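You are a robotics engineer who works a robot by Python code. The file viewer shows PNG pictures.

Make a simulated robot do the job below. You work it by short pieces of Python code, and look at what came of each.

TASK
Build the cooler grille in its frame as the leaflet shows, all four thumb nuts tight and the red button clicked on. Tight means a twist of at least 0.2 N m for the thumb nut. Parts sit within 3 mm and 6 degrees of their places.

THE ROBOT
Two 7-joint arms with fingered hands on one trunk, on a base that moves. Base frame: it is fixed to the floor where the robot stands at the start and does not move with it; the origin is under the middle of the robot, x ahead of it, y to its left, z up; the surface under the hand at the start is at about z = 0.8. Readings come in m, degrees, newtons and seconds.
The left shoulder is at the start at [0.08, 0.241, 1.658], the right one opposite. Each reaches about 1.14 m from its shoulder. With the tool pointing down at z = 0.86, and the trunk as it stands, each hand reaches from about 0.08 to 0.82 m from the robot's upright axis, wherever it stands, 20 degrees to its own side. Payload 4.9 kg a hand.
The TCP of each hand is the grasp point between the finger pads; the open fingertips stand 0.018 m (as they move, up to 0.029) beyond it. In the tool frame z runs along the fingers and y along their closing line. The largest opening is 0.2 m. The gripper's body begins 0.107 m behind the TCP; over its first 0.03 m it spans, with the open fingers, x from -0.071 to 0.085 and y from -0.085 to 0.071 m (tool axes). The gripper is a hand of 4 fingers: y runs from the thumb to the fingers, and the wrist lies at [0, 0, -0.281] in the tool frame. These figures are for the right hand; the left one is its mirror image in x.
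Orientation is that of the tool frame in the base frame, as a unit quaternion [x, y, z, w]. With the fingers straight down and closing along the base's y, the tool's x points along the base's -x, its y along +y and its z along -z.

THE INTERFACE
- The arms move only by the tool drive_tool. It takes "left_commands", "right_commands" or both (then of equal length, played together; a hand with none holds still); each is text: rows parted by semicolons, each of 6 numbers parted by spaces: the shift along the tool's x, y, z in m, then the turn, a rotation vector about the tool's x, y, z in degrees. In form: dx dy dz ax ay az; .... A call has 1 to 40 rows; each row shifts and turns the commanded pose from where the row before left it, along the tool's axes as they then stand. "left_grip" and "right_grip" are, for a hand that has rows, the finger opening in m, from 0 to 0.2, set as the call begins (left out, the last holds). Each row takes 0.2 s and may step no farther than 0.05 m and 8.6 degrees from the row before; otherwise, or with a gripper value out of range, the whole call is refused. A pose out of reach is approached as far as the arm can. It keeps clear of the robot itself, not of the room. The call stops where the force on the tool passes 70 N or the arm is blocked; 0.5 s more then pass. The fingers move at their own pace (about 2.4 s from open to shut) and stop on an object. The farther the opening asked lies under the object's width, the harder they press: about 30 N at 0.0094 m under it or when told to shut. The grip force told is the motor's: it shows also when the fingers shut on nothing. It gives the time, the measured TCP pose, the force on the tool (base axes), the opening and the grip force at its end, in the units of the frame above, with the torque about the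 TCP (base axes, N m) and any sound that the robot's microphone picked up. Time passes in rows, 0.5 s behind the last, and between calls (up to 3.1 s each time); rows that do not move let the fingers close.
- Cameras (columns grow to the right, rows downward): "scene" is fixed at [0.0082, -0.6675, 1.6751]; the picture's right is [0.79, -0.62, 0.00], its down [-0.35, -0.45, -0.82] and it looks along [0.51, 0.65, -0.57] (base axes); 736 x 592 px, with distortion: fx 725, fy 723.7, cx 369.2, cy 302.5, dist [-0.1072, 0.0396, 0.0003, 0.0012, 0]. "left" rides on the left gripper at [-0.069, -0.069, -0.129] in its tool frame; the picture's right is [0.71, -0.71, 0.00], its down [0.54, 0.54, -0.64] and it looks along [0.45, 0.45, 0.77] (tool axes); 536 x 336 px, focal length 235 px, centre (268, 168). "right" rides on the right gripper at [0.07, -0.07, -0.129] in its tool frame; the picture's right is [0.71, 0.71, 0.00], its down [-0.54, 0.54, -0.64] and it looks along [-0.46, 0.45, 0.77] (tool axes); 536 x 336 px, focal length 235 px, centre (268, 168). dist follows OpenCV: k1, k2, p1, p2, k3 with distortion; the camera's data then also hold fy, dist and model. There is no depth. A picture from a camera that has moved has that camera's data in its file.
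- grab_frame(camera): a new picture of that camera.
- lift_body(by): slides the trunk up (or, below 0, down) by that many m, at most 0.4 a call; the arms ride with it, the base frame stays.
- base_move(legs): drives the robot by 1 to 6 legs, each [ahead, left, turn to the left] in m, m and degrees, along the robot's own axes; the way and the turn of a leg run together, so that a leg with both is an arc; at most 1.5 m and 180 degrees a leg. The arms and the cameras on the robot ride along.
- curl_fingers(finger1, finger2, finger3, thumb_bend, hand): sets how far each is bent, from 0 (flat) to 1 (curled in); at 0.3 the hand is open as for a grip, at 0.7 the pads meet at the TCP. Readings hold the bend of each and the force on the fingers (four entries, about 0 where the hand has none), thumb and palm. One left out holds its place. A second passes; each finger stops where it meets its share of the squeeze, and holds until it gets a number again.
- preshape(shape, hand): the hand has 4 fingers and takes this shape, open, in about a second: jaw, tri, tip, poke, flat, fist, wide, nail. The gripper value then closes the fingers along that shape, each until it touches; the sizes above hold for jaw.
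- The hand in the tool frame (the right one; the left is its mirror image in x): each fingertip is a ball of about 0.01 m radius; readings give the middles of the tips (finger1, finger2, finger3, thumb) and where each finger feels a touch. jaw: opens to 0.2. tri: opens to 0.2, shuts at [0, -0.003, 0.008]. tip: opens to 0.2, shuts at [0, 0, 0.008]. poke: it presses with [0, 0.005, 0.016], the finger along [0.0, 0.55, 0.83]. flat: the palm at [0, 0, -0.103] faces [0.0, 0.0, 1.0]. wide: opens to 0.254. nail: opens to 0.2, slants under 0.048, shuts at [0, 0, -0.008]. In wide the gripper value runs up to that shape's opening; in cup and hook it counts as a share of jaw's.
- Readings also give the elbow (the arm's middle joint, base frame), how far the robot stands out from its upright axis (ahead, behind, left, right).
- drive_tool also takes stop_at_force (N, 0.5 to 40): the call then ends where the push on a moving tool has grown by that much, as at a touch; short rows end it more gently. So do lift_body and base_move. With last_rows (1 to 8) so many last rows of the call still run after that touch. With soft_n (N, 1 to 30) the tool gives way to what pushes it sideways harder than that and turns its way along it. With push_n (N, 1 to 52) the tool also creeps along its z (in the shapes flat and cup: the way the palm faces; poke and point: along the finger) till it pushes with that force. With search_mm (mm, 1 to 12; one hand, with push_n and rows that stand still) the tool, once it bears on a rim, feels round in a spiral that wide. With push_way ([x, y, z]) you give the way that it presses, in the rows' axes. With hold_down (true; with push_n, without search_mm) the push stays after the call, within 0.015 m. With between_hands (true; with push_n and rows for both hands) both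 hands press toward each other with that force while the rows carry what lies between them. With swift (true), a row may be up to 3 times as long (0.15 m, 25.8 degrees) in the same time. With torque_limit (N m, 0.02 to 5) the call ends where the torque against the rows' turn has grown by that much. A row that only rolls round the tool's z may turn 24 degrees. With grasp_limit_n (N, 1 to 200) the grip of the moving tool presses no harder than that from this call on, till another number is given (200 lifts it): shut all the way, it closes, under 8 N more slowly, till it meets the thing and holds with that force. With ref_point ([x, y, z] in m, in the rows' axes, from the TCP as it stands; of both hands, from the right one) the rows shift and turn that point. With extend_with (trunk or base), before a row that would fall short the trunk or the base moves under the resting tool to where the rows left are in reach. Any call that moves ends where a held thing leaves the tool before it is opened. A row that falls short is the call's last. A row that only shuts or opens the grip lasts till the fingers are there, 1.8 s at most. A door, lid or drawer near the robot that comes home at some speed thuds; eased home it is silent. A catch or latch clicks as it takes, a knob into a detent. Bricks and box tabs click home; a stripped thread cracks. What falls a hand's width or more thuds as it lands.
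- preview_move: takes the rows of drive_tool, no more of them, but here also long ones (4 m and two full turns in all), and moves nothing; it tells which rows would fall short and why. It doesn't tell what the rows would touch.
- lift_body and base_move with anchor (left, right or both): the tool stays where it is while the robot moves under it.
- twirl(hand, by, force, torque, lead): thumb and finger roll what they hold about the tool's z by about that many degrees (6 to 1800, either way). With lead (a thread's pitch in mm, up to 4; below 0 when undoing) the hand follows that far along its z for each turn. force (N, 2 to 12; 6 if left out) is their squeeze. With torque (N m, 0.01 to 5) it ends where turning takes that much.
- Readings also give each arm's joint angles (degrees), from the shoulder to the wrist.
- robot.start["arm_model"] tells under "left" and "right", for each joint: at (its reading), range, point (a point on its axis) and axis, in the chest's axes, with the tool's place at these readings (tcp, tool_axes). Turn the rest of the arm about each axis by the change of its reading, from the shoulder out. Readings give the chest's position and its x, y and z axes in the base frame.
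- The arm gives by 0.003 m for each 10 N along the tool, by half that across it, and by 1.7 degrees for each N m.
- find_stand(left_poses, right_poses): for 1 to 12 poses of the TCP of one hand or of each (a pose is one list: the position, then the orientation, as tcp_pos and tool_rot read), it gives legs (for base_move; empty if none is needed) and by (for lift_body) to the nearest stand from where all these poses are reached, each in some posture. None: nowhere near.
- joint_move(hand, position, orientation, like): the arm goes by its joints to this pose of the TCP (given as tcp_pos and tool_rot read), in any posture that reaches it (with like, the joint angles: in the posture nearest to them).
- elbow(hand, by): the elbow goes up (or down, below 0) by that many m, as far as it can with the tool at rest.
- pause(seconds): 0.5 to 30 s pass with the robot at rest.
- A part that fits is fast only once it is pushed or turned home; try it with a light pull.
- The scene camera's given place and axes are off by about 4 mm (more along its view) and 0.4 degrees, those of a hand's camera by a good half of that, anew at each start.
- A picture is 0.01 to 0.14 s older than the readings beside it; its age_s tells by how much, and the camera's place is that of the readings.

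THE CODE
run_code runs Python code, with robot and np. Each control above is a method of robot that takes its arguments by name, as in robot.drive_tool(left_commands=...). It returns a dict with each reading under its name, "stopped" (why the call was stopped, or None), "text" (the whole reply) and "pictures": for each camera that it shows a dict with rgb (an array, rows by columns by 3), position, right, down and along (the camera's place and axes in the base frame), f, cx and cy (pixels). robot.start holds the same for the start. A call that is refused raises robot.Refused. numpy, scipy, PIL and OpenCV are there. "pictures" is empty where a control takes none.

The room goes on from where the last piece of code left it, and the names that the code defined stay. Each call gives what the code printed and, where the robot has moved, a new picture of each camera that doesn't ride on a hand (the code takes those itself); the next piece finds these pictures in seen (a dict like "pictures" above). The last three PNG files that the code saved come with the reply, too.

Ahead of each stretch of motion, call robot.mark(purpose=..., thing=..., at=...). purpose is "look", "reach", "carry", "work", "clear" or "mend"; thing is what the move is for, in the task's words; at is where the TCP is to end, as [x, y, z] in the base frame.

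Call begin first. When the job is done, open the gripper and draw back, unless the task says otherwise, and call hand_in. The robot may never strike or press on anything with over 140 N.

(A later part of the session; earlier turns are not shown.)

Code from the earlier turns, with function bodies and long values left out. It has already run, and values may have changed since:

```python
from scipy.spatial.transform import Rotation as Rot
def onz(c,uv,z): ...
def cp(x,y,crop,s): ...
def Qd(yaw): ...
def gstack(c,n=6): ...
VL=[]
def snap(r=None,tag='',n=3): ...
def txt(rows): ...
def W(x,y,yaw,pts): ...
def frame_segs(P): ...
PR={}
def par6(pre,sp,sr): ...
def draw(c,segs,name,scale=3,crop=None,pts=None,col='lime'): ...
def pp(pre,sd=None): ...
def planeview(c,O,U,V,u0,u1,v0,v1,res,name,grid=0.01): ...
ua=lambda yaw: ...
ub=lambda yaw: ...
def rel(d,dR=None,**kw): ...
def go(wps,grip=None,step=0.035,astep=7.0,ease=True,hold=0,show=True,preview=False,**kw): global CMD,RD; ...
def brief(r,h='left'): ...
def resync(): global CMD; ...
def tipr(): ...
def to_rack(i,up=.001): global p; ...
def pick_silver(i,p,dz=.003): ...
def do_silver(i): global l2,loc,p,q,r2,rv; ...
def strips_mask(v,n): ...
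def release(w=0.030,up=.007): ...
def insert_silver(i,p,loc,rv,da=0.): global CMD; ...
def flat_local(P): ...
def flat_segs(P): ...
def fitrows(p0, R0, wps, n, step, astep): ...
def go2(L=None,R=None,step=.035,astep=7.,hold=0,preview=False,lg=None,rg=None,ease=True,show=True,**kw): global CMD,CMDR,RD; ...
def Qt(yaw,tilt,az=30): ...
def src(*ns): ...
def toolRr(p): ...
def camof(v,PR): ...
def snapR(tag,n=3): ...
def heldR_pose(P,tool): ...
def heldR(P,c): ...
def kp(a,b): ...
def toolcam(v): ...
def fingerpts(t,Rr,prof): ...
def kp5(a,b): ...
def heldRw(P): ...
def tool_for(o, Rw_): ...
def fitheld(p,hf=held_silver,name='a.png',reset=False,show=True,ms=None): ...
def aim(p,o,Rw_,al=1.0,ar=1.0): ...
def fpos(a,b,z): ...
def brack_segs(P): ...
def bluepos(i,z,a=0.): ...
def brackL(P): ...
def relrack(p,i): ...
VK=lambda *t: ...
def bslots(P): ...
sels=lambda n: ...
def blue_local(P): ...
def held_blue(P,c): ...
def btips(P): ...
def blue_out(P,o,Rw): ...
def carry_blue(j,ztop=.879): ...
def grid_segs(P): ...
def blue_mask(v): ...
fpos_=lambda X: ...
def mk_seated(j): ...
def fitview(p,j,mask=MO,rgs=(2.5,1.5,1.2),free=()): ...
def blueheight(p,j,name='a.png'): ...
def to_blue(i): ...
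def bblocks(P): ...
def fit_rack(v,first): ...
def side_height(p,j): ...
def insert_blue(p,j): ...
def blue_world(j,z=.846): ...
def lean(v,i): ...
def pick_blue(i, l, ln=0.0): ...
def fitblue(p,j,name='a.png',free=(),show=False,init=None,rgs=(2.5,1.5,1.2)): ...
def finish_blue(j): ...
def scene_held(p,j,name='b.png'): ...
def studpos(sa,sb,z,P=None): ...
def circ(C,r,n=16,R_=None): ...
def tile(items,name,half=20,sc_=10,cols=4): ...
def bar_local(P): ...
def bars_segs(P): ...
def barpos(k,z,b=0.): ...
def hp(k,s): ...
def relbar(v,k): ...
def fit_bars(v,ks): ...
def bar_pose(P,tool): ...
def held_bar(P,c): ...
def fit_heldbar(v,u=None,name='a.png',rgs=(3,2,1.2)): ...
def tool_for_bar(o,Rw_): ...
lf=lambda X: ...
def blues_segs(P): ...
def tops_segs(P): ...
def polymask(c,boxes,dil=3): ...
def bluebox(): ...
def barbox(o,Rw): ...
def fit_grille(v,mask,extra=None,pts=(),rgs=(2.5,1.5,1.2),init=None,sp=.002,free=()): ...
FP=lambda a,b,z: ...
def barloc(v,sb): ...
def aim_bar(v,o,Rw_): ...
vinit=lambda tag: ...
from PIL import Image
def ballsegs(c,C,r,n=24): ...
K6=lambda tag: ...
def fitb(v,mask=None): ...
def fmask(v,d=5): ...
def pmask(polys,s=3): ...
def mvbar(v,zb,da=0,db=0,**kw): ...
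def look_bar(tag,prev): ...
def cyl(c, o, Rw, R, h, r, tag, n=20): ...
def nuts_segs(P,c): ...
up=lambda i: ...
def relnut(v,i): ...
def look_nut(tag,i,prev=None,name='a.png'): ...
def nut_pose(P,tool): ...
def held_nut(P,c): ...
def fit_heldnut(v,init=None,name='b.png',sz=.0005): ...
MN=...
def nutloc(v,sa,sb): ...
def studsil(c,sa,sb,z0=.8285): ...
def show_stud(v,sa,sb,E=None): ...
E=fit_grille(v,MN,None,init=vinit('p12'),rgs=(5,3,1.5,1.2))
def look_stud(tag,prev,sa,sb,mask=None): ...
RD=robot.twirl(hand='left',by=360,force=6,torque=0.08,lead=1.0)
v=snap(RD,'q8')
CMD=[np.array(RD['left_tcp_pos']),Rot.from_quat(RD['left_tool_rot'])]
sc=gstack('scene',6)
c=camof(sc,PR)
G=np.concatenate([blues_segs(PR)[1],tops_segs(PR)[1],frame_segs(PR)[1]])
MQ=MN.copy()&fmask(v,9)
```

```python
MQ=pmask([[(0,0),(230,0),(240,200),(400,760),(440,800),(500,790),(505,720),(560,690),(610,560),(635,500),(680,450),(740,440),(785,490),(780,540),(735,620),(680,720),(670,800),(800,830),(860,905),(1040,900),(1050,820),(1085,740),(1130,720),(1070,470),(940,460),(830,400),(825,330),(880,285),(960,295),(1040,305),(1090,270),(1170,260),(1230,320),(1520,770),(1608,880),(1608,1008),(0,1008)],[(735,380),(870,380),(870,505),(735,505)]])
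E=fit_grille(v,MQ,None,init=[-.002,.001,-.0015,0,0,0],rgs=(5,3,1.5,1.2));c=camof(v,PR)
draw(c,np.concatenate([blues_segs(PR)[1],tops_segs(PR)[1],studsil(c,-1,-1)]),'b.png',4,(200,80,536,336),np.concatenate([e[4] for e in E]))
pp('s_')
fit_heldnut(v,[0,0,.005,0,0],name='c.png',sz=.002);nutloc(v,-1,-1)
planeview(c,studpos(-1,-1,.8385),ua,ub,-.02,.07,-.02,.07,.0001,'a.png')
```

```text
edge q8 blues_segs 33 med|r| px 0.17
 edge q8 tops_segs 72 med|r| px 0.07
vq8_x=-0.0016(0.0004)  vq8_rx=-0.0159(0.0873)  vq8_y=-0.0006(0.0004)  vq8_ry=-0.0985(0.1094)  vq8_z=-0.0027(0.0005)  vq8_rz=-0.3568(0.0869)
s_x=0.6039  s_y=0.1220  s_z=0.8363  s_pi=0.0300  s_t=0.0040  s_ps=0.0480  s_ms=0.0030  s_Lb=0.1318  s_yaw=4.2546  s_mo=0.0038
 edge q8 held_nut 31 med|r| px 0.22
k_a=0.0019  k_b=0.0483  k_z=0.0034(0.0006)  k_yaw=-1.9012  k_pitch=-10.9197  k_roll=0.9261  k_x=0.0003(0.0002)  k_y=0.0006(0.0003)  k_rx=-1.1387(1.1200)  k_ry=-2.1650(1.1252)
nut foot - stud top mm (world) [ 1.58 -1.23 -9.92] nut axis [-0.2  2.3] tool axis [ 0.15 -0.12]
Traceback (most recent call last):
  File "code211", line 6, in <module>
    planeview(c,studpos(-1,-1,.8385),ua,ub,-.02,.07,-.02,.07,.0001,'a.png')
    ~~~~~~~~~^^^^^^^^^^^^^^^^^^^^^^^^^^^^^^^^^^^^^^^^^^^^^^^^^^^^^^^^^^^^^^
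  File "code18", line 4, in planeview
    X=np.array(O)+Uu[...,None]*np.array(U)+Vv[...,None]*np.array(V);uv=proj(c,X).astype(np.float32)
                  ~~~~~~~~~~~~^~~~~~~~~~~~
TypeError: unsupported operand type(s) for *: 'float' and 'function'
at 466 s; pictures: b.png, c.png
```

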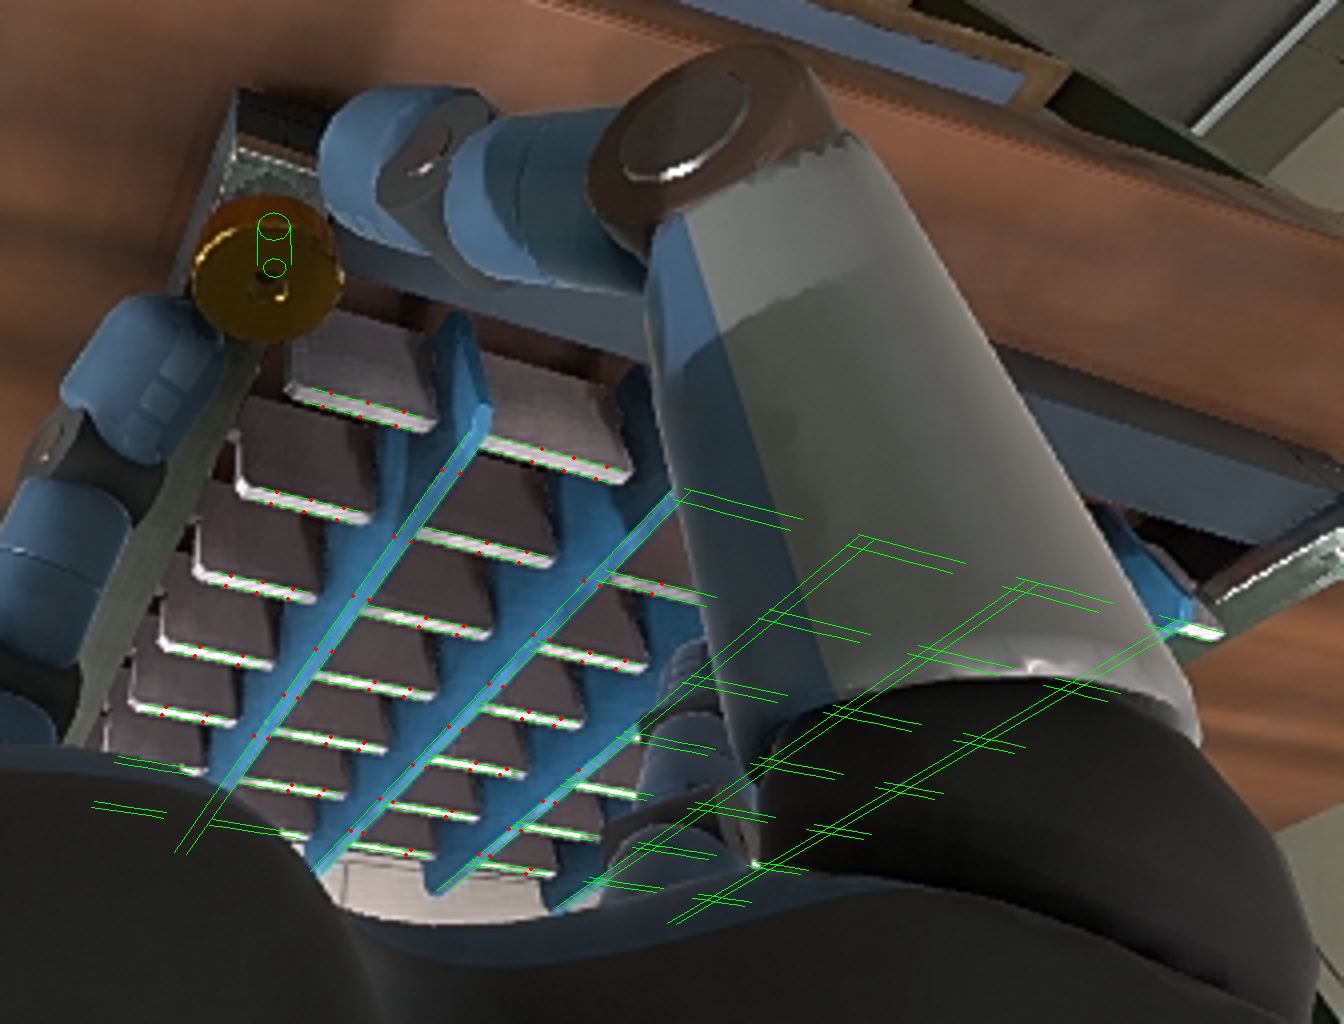

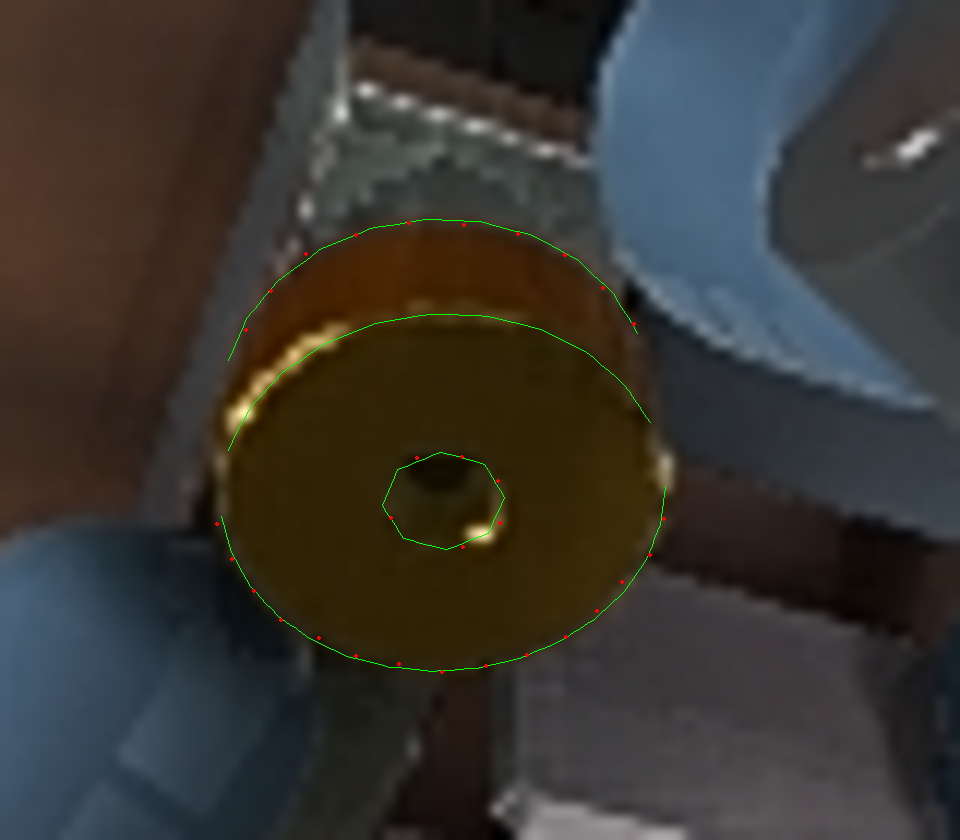

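```python
UA=W(0,0,PR['f_yaw'],np.array([1.,0,0]));UB=W(0,0,PR['f_yaw'],np.array([0,1.,0]))
AX=np.array([0.5222,0.3408])
robot.mark(purpose='mend',thing='first thumb nut',at=[0.522,0.341,0.858])
go([(np.r_[AX,0.873],Qd(-100))],step=.012)
RD=robot.preshape(shape='jaw',hand='left')
ALLOW="left joints allow a turn about the tool's z of"
rows=[np.r_[0,0,0,0,0,-22.]]*8
print(robot.preview_move(left_commands=txt(rows))['text'])
print(robot.preview_move(left_commands=txt(rows+[np.r_[0,0,.015,0,0,0]]+[np.r_[0,0,0,0,0,22.]]*16))['text'])
```

```text
t 467.0  pos [0.5228, 0.3415, 0.8719] F [-0.2, 1.1, -0.5] T [-0.02, 0.02, 0.0] w 0.0334 gf 0.1 ff [0.0, 0.0, 0.1, 0.0, 0.0]
   q [-2.1, -17.0, 32.5, 124.3, 9.5, -109.5, -23.4] tips [[-145.5, -0.1, -13.2], [0.0, 25.7, 8.7], [146.1, 0.0, -13.2], [-0.3, -26.0, 7.9]]
   err mm [ 0.6  0.7 -1.1] deg [-0.01 -0.16 -0.39]
every row is in reach
left fingertips at the last pose, as now bent (base frame): [[0.551, 0.448, 0.865], [0.418, 0.367, 0.864], [0.496, 0.234, 0.865], [0.63, 0.313, 0.865]]
every row is in reach
left fingertips at the last pose, as now bent (base frame): [[0.535, 0.451, 0.85], [0.415, 0.352, 0.849], [0.511, 0.231, 0.85], [0.633, 0.328, 0.85]]
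at 468 s; pictures: scene
```

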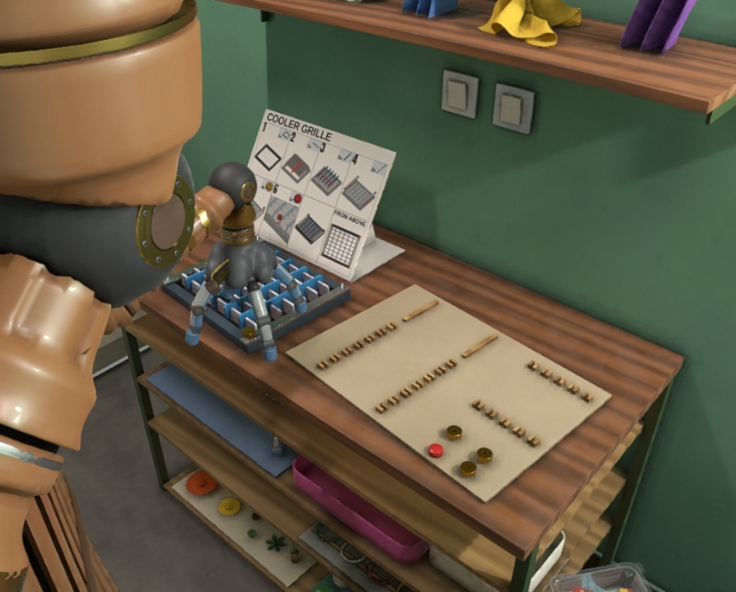

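```python
def yaw_of(R_): 
    x=R_.apply([-1,0,0]);return np.degrees(np.arctan2(x[1],x[0]))
def roll(deg,pre=(),post=(),grip=None,stepdeg=22.,show=True,**kw):
    # deg>0 tightens (clockwise from above); pre/post: world shifts as single rows
    global RD,CMD
    p,R_=CMD[0].copy(),CMD[1];rows=[]
    for d in pre: rows.append(np.r_[R_.inv().apply(d),0,0,0]);p=p+d
    if deg:
        n=int(np.ceil(abs(deg)/stepdeg+(1 if abs(deg)>60 else 0)));w=np.ones(n)
        if abs(deg)>60: w[0]=w[-1]=.5
        for a in w/w.sum()*deg: rows.append(np.r_[0,0,0,0,0,a])
        R_=R_*Rot.from_euler('z',deg,degrees=True)
    for d in post: rows.append(np.r_[R_.inv().apply(d),0,0,0]);p=p+d
    if grip is not None: kw['left_grip']=grip
    RD=robot.drive_tool(left_commands=txt(rows),**kw)
    if RD['stopped']: CMD=[np.array(RD['left_tcp_pos']),Rot.from_quat(RD['left_tool_rot'])]
    else: CMD=[p,R_]
    if show: brief(RD);print('   yaw',round(yaw_of(Rot.from_quat(RD['left_tool_rot'])),1),'allow',RD.get(ALLOW))
    return RD
Z3=np.zeros(3);DZ=lambda z:np.array([0,0,z])
roll(-170,pre=[DZ(.005)],post=[Z3]*4,grip=0.036,grasp_limit_n=200)
v=snap(RD,'q9');Image.fromarray(v['rgb']).resize((1608,1008),Image.LANCZOS).save('a.png')
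```

```text
t 471.2  pos [0.5235, 0.3404, 0.8768] F [0.4, 0.1, -0.1] T [0.02, 0.02, -0.01] w 0.0354 gf 0.0 ff [0.0, 0.1, 0.1, 0.0, 0.0]
   q [28.6, -13.7, 8.1, 124.8, 1.9, -111.3, 137.1] tips [[-25.3, 0.7, 6.9], [0.8, 25.1, 7.6], [25.4, 0.1, 6.5], [0.0, -28.2, 7.7]]
   yaw 69.9 allow [360.0, -40.0]
at 471 s; pictures: scene, a.png
```

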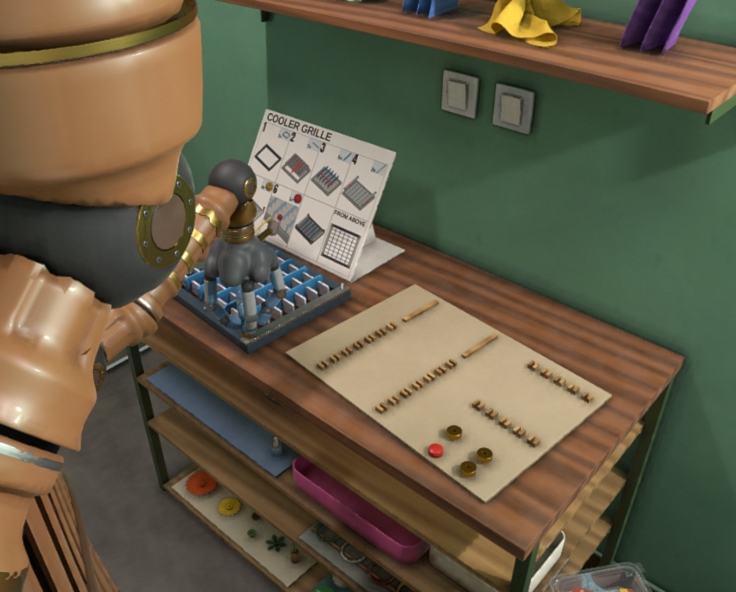

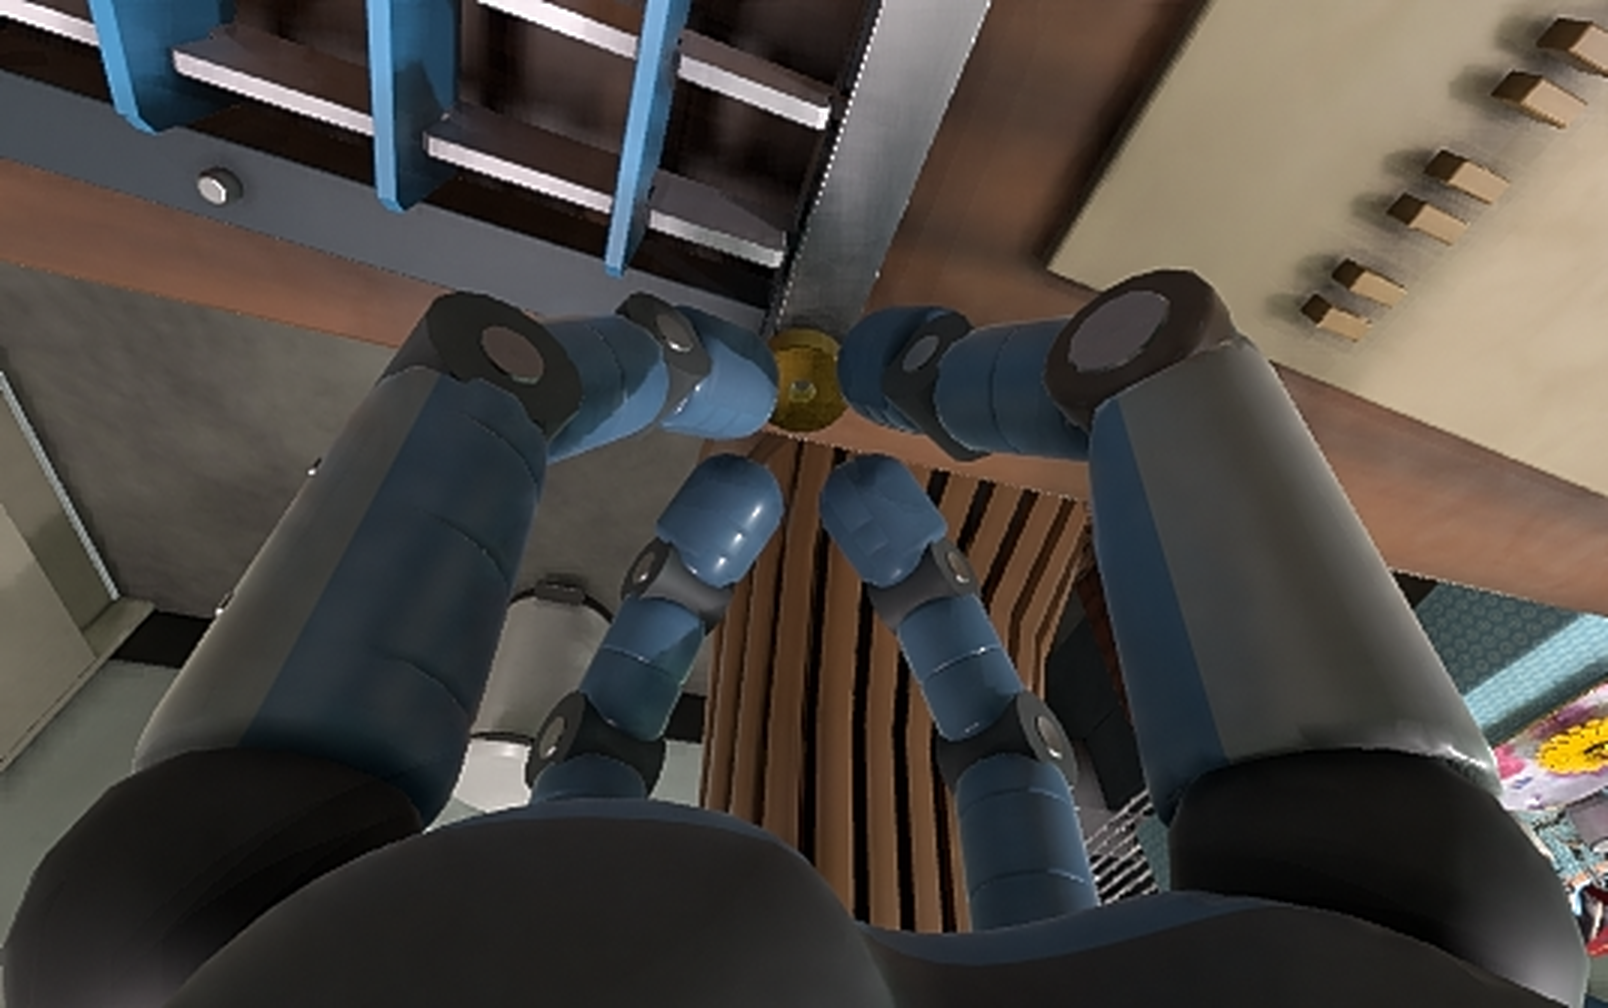

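```python
MJ=pmask([[(0,1008),(0,880),(120,750),(360,380),(420,290),(470,280),(550,310),(620,285),(690,298),(760,315),(850,315),(880,298),(960,300),(1050,305),(1100,270),(1190,255),(1260,340),(1520,770),(1608,880),(1608,1008)]])
par6('vq9_',.002,.25)
E=fit_grille(v,MJ,None,init=[0,0,-.0015,0,0,0],rgs=(5,3,1.5,1.2));c=camof(v,PR);print('true tcp',c['tool'][0],'stud',studpos(-1,-1,PR['t_z']))
draw(c,np.concatenate([blues_segs(PR)[1],tops_segs(PR)[1],studsil(c,-1,-1),frame_segs(PR)[1]]),'a.png',5,(30,0,340,160),np.concatenate([e[4] for e in E]))
print('hole on z .8459',onz(c,np.array(cp(802,388,(0,0),3)),.8459))
planeview(c,fpos(-.127,0,.8225),UA,UB,-.02,.02,-.02,.02,.00005,'b.png',grid=.005)
Image.fromarray(v['rgb']).crop((55,45,95,80)).resize((1000,875),Image.BICUBIC).save('c.png')
```

```text
edge q9 blues_segs 51 med|r| px 0.2
 edge q9 tops_segs 50 med|r| px 0.08
vq9_x=-0.0029(0.0002)  vq9_rx=0.1683(0.1430)  vq9_y=0.0017(0.0001)  vq9_ry=-0.1445(0.2248)  vq9_z=-0.0024(0.0004)  vq9_rz=-0.4840(0.0540)
true tcp [0.52078462 0.34112697 0.87486827] stud [0.52043076 0.34202366 0.84181143]
hole on z .8459 [0.52257676 0.34193277 0.8459    ]
at 471 s; pictures: a.png, b.png, c.png
```

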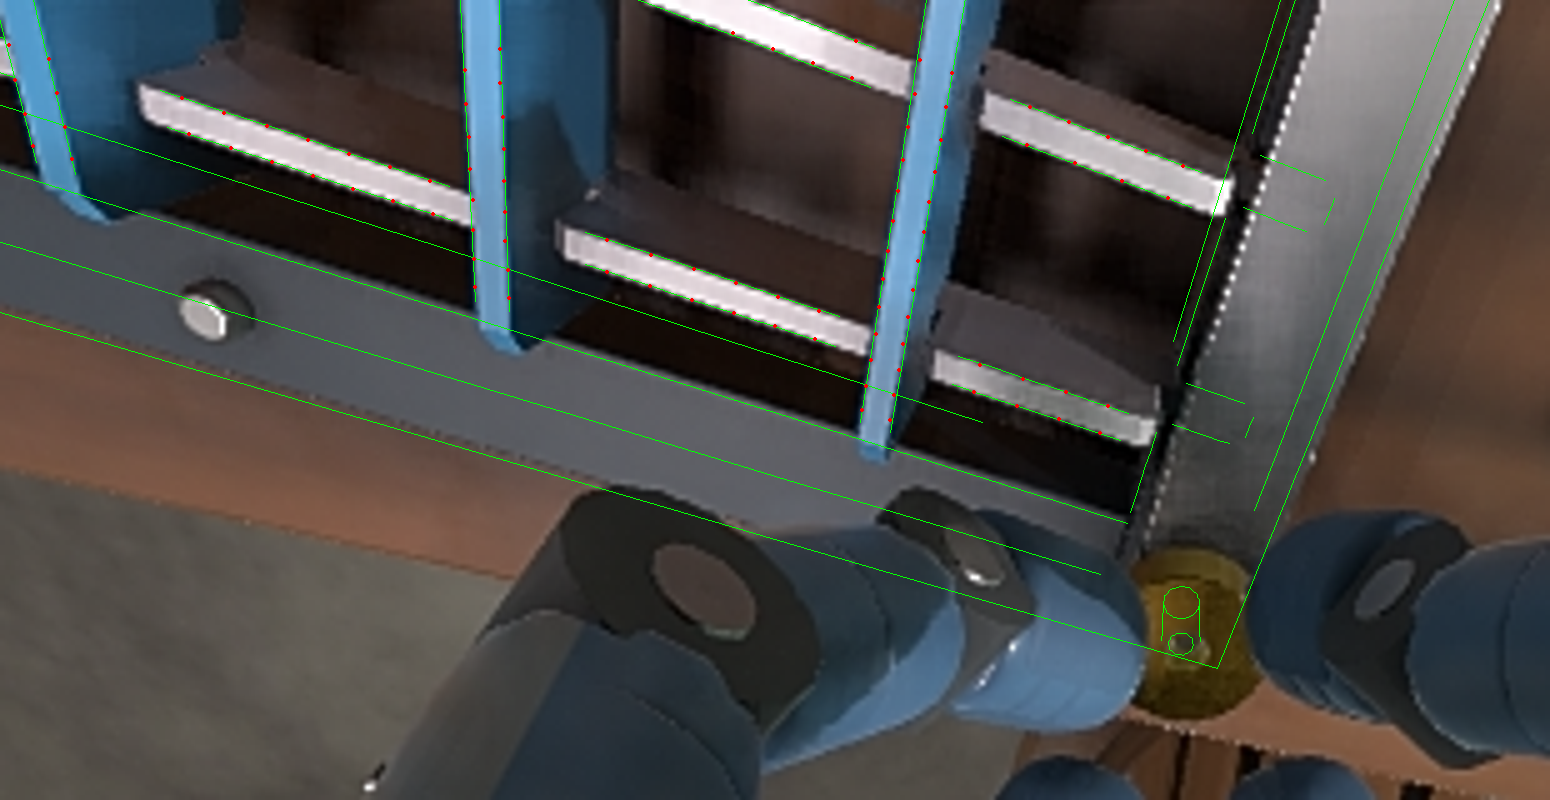

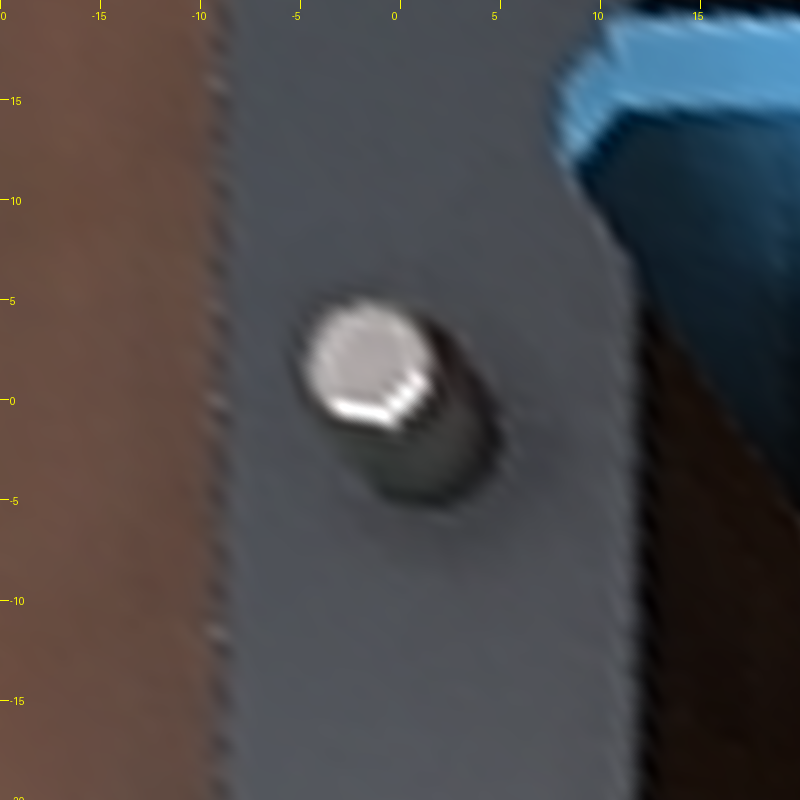

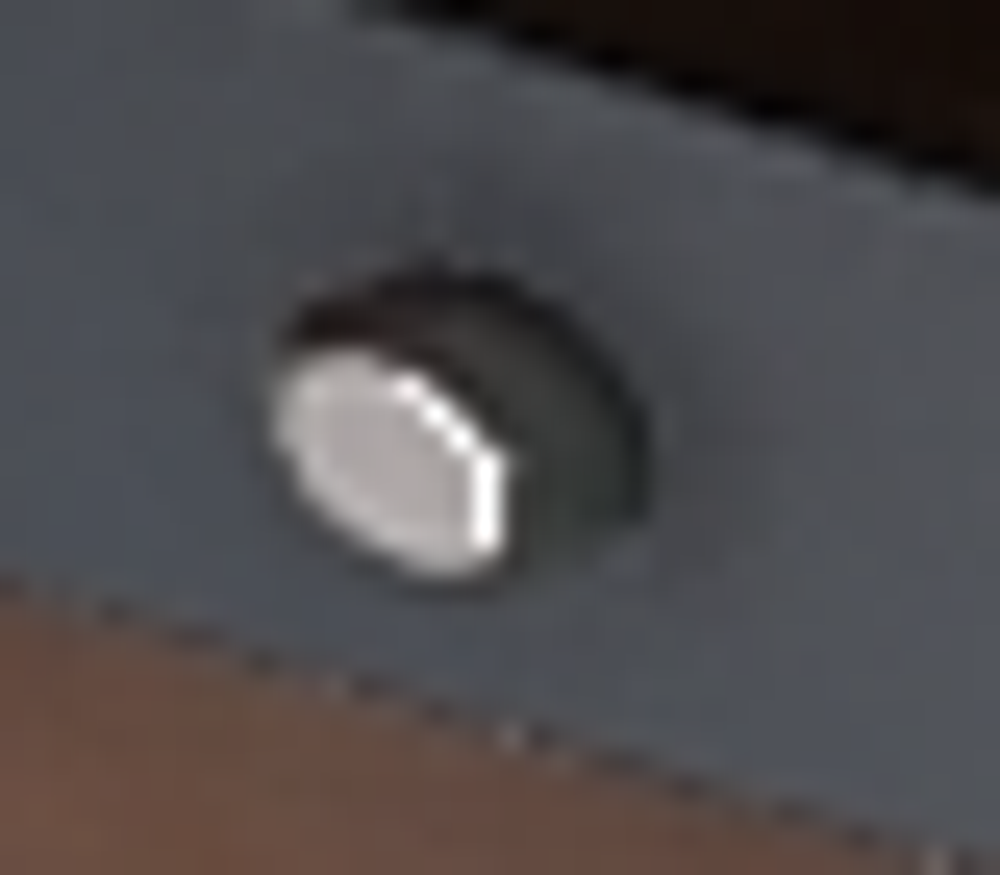

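```python
robot.mark(purpose='work',thing='first thumb nut',at=[0.524,0.341,0.859])
rel([.0012,.0004,-.0186],step=.008)
rel([0,0,0],grip=0.014,hold=5,grasp_limit_n=7.5)
v=snap(RD,'q10');par6('vq10_',.002,.25)
E=fit_grille(v,MJ,None,init=vinit('q9'),rgs=(4,2.5,1.5,1.2));c=camof(v,PR);print('true tcp',c['tool'][0])
Image.fromarray(v['rgb']).crop((200,80,340,190)).resize((1400,1100),Image.BICUBIC).save('a.png')
```

```text
t 472.4  pos [0.5254, 0.3403, 0.8583] F [-0.3, -0.1, 0.2] T [0.02, 0.0, -0.02] w 0.0358 gf 0.0 ff [0.0, 0.0, 0.0, 0.1, 0.0]
   q [28.5, -13.9, 7.9, 122.5, 1.9, -108.7, 137.3] tips [[-27.2, 0.3, 7.7], [-0.1, 27.9, 7.9], [28.3, -0.1, 8.3], [0.0, -28.2, 7.7]]
   err mm [ 2.  -0.9 -1.1] deg [ 0.19  0.13 -0.11]
t 474.7  pos [0.5238, 0.3409, 0.8611] F [-2.2, 1.6, 4.1] T [0.03, 0.04, -0.02] w 0.0199 gf 5.5 ff [2.7, 3.9, 2.5, 1.2, 0.1]
   q [28.5, -13.9, 7.9, 122.7, 1.8, -108.9, 137.3] tips [[-17.3, -0.8, 7.0], [-0.1, 18.6, 7.3], [18.6, 0.0, 7.2], [0.5, -15.9, 7.0]]
   >> left_touch: [[-0.012, -0.0003, 0.0125], [0.0, 0.0124, 0.0131], [0.0125, 0.0001, 0.0132], [0.0003, -0.0115, 0.0132]]
   err mm [ 0.4 -0.3  1.7] deg [ 0.19  0.13 -0.11]
 edge q10 blues_segs 46 med|r| px 0.26
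 edge q10 tops_segs 52 med|r| px 0.09
vq10_x=-0.0021(0.0001)  vq10_rx=0.1504(0.1803)  vq10_y=0.0018(0.0001)  vq10_ry=-0.3642(0.2125)  vq10_z=-0.0024(0.0004)  vq10_rz=-0.4399(0.0666)
true tcp [0.52259519 0.341138   0.85834147]
at 475 s; pictures: scene, a.png
```

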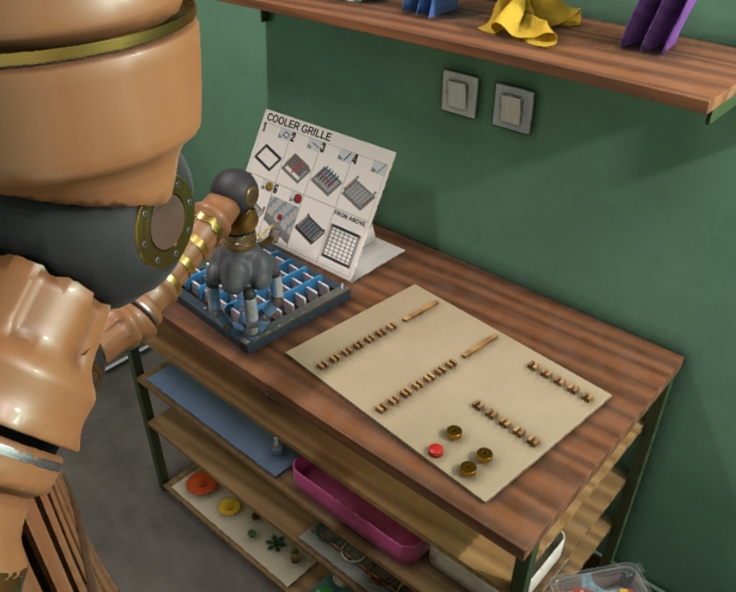

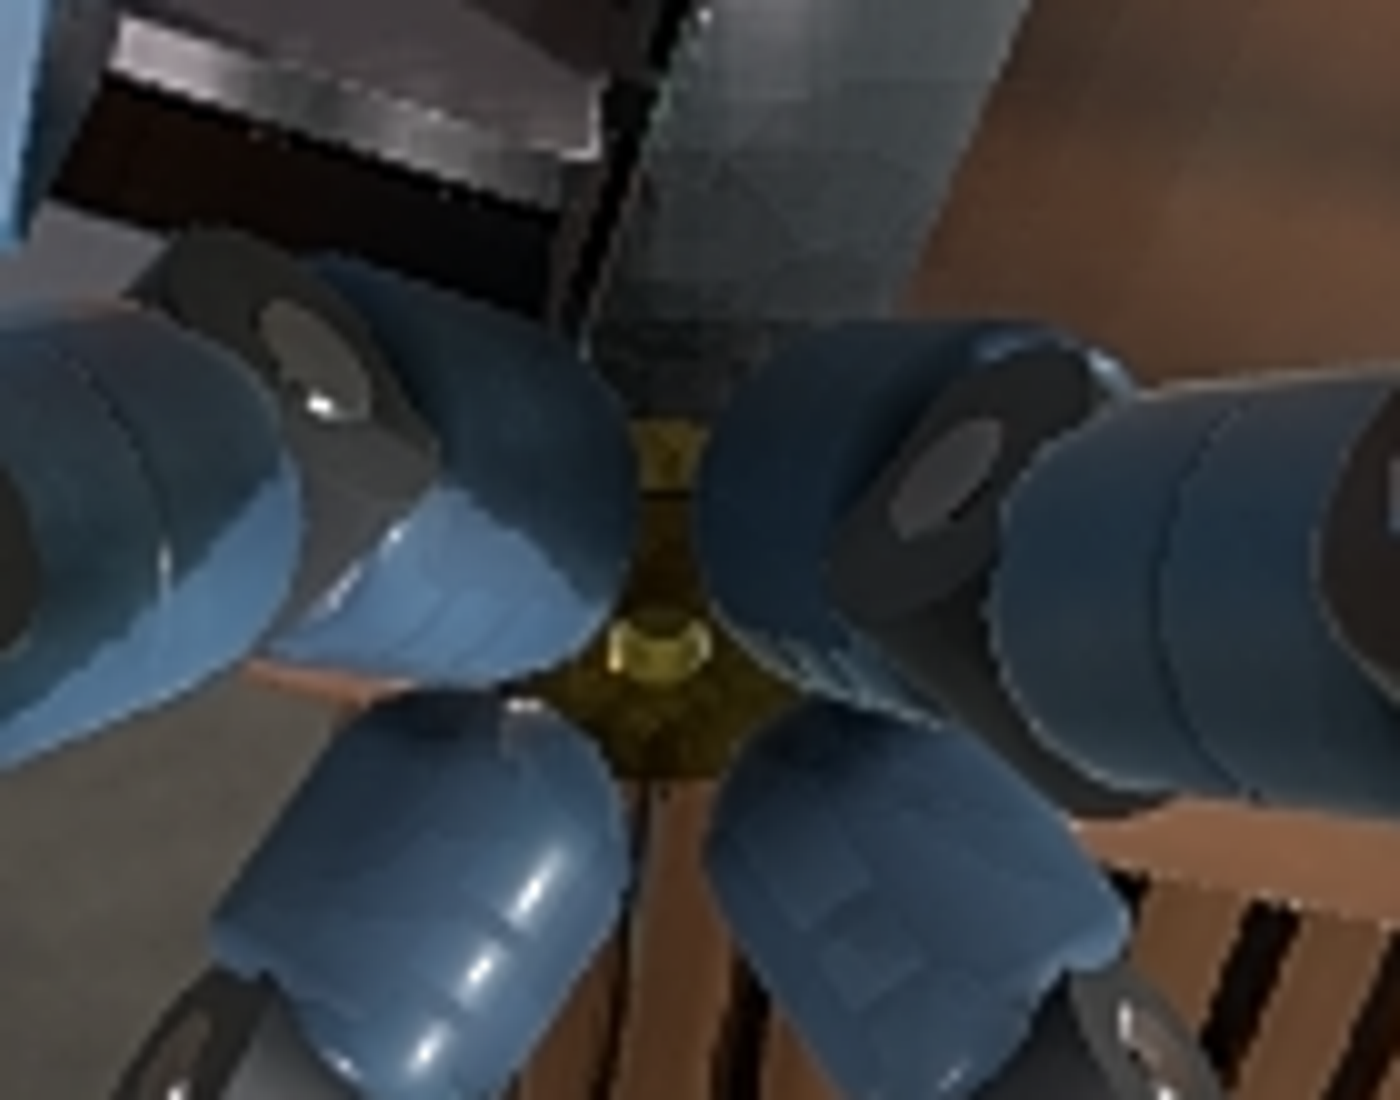

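```python
roll(350,pre=[DZ(-.0015)],torque_limit=0.12)
v=snap(RD,'q11');Image.fromarray(v['rgb']).crop((200,80,340,190)).resize((1400,1100),Image.BICUBIC).save('a.png')
```

```text
t 478.8  pos [0.5233, 0.3414, 0.8611] F [-2.0, 0.4, 6.9] T [0.02, 0.05, 0.04] w 0.0199 gf 6.9 ff [3.9, 2.4, 3.0, 0.9, 0.0]
   q [-56.5, -47.0, 54.9, 122.6, 37.0, -91.0, -164.6] tips [[-15.7, -0.5, 6.3], [0.6, 15.9, 5.6], [15.9, -1.0, 6.3], [0.1, -14.7, 5.9]]
   >> left_touch: [[-0.0121, -0.0014, 0.0146], [0.0001, 0.0126, 0.0141], [0.012, -0.0003, 0.0147], [-0.0004, -0.0119, 0.0145]]
   yaw 79.5 allow [20.0, -360.0]
at 479 s; pictures: scene, a.png
```

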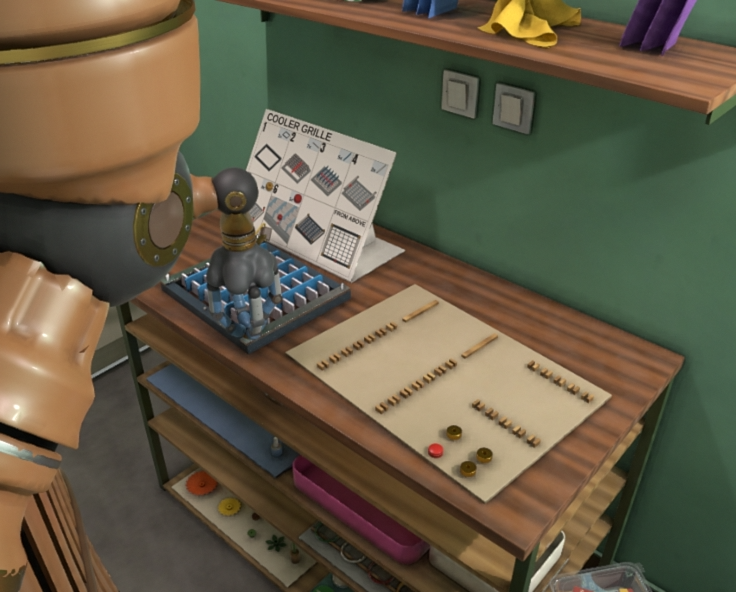

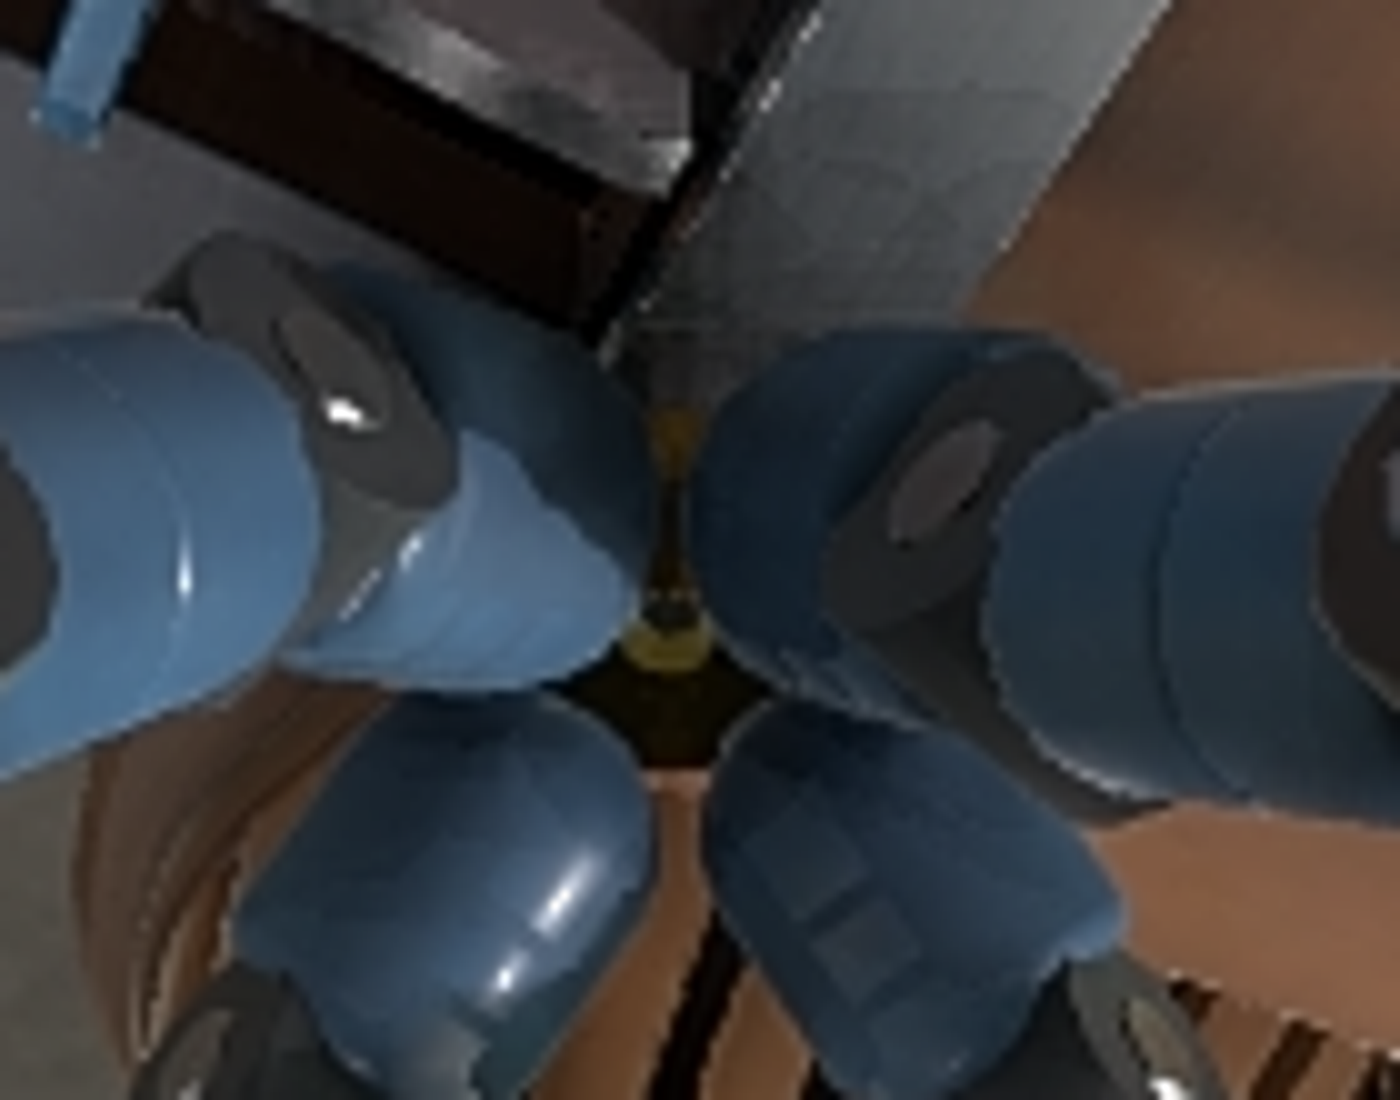

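```python
def nut_top(v,prev):
    par6('v'+v['tag']+'_',.002,.25);fit_grille(v,MJ,None,init=vinit(prev),rgs=(4,2.5,1.5,1.2));c=camof(v,PR);t,Rr=c['tool']
    tl=[l for l in v['rd']['text'].split('\n') if l.startswith('left_touch')]
    import re
    if tl:
        C=np.array([eval(x) for x in re.findall(r'\[[-0-9., e]+\]',tl[0])]);print('true tcp',t.round(4),'contacts z',(t+Rr.apply(C))[:,2].round(4),'mean',(t+Rr.apply(C))[:,2].mean().round(4))
    else: print('true tcp',t.round(4))
nut_top(VL[-2],'q9');nut_top(v,'q10')
def rewind(deg,zup,zdn,w=0.030):
    dz=zup-CMD[0][2]
    return roll(-deg,pre=[DZ(dz/2),DZ(dz/2)],post=[DZ((zdn-zup)*.6),DZ((zdn-zup)*.4)],grip=w,grasp_limit_n=200)
rewind(350,0.864,0.8558)
rel([0,0,0],grip=0.014,hold=3,grasp_limit_n=7.5)
```

```text
edge q10 blues_segs 46 med|r| px 0.26
 edge q10 tops_segs 52 med|r| px 0.09
vq10_x=-0.0021(0.0001)  vq10_rx=0.1504(0.1803)  vq10_y=0.0018(0.0001)  vq10_ry=-0.3642(0.2125)  vq10_z=-0.0024(0.0004)  vq10_rz=-0.4399(0.0666)
true tcp [0.5226 0.3411 0.8583] contacts z [0.8459 0.8452 0.8451 0.8452] mean 0.8453
 edge q11 blues_segs 37 med|r| px 0.31
 edge q11 tops_segs 39 med|r| px 0.11
vq11_x=-0.0021(0.0001)  vq11_rx=0.2400(0.1993)  vq11_y=0.0016(0.0001)  vq11_ry=-0.4413(0.2417)  vq11_z=-0.0021(0.0004)  vq11_rz=-0.2604(0.0707)
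true tcp [0.5221 0.3417 0.8587] contacts z [0.8441 0.8445 0.8439 0.8442] mean 0.8442
t 483.5  pos [0.524, 0.3393, 0.8558] F [-0.6, 0.0, -0.1] T [0.0, 0.02, 0.0] w 0.0297 gf 0.1 ff [0.0, 0.0, 0.0, 0.0, 0.0]
   q [23.4, -14.3, 12.2, 122.0, 3.1, -108.3, 138.4] tips [[-24.5, -0.4, 7.8], [-0.3, 24.7, 8.6], [25.3, 0.7, 8.2], [0.8, -24.7, 8.9]]
   yaw 69.6 allow [360.0, -40.0]
t 485.1  pos [0.5239, 0.3394, 0.8554] F [0.5, -0.2, -0.3] T [-0.03, 0.01, 0.04] w 0.0213 gf 5.1 ff [4.1, 5.1, 4.1, 4.6, 0.1]
   q [23.3, -14.3, 12.2, 122.0, 3.1, -108.2, 138.4] tips [[-20.2, -0.5, 8.2], [-0.1, 21.3, 7.7], [20.3, 0.6, 8.4], [0.0, -19.3, 8.7]]
   >> left_touch: [[-0.0132, -0.0013, 0.0096], [-0.0006, 0.0142, 0.0095], [0.0129, 0.0013, 0.009], [0.0014, -0.012, 0.009]]
   err mm [ 0.5 -1.8 -0.4] deg [-0.1   0.35 -0.36]
at 485 s; pictures: scene
```

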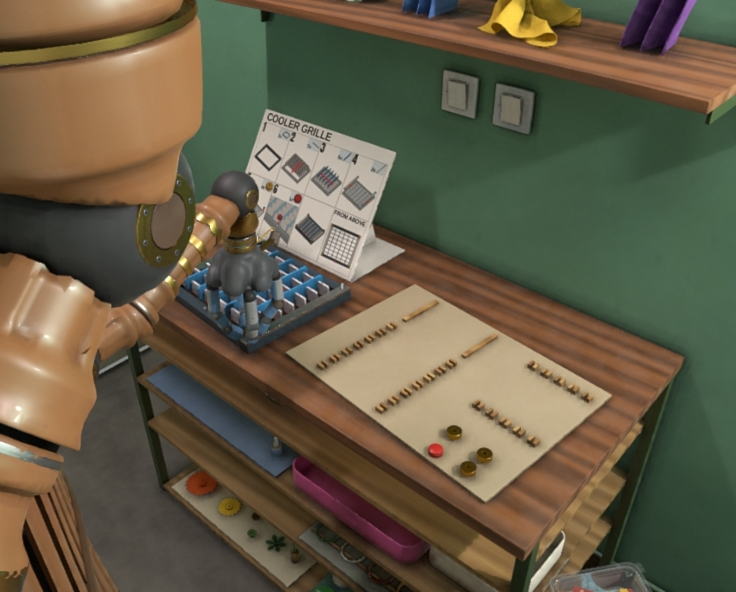

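```python
roll(350,pre=[DZ(.0015)],torque_limit=0.12)
v=snap(RD,'q12');nut_top(v,'q11')
Image.fromarray(v['rgb']).crop((200,80,340,190)).resize((1400,1100),Image.BICUBIC).save('a.png')
```

```text
t 489.2  pos [0.5248, 0.341, 0.8568] F [-1.2, -0.2, 1.7] T [0.02, 0.01, 0.0] w 0.0204 gf 5.4 ff [2.7, 3.4, 2.2, 2.5, 0.1]
   q [-58.7, -49.2, 54.3, 122.6, 37.8, -88.8, -162.2] tips [[-19.1, 1.3, 6.9], [0.9, 19.9, 8.7], [18.3, 0.5, 6.9], [0.2, -17.3, 8.4]]
   >> left_touch: [[-0.0132, 0.0, 0.0124], [-0.0001, 0.014, 0.0119], [0.0114, 0.0017, 0.0122], [0.0008, -0.0111, 0.0128]]
   yaw 79.3 allow [20.0, -360.0]
 edge q12 blues_segs 33 med|r| px 0.26
 edge q12 tops_segs 38 med|r| px 0.09
vq12_x=-0.0024(0.0001)  vq12_rx=0.1148(0.2003)  vq12_y=0.0018(0.0001)  vq12_ry=-0.5592(0.2417)  vq12_z=-0.0017(0.0004)  vq12_rz=-0.4927(0.0720)
true tcp [0.523  0.341  0.8559] contacts z [0.8435 0.8438 0.8436 0.8432] mean 0.8435
at 489 s; pictures: scene, a.png
```

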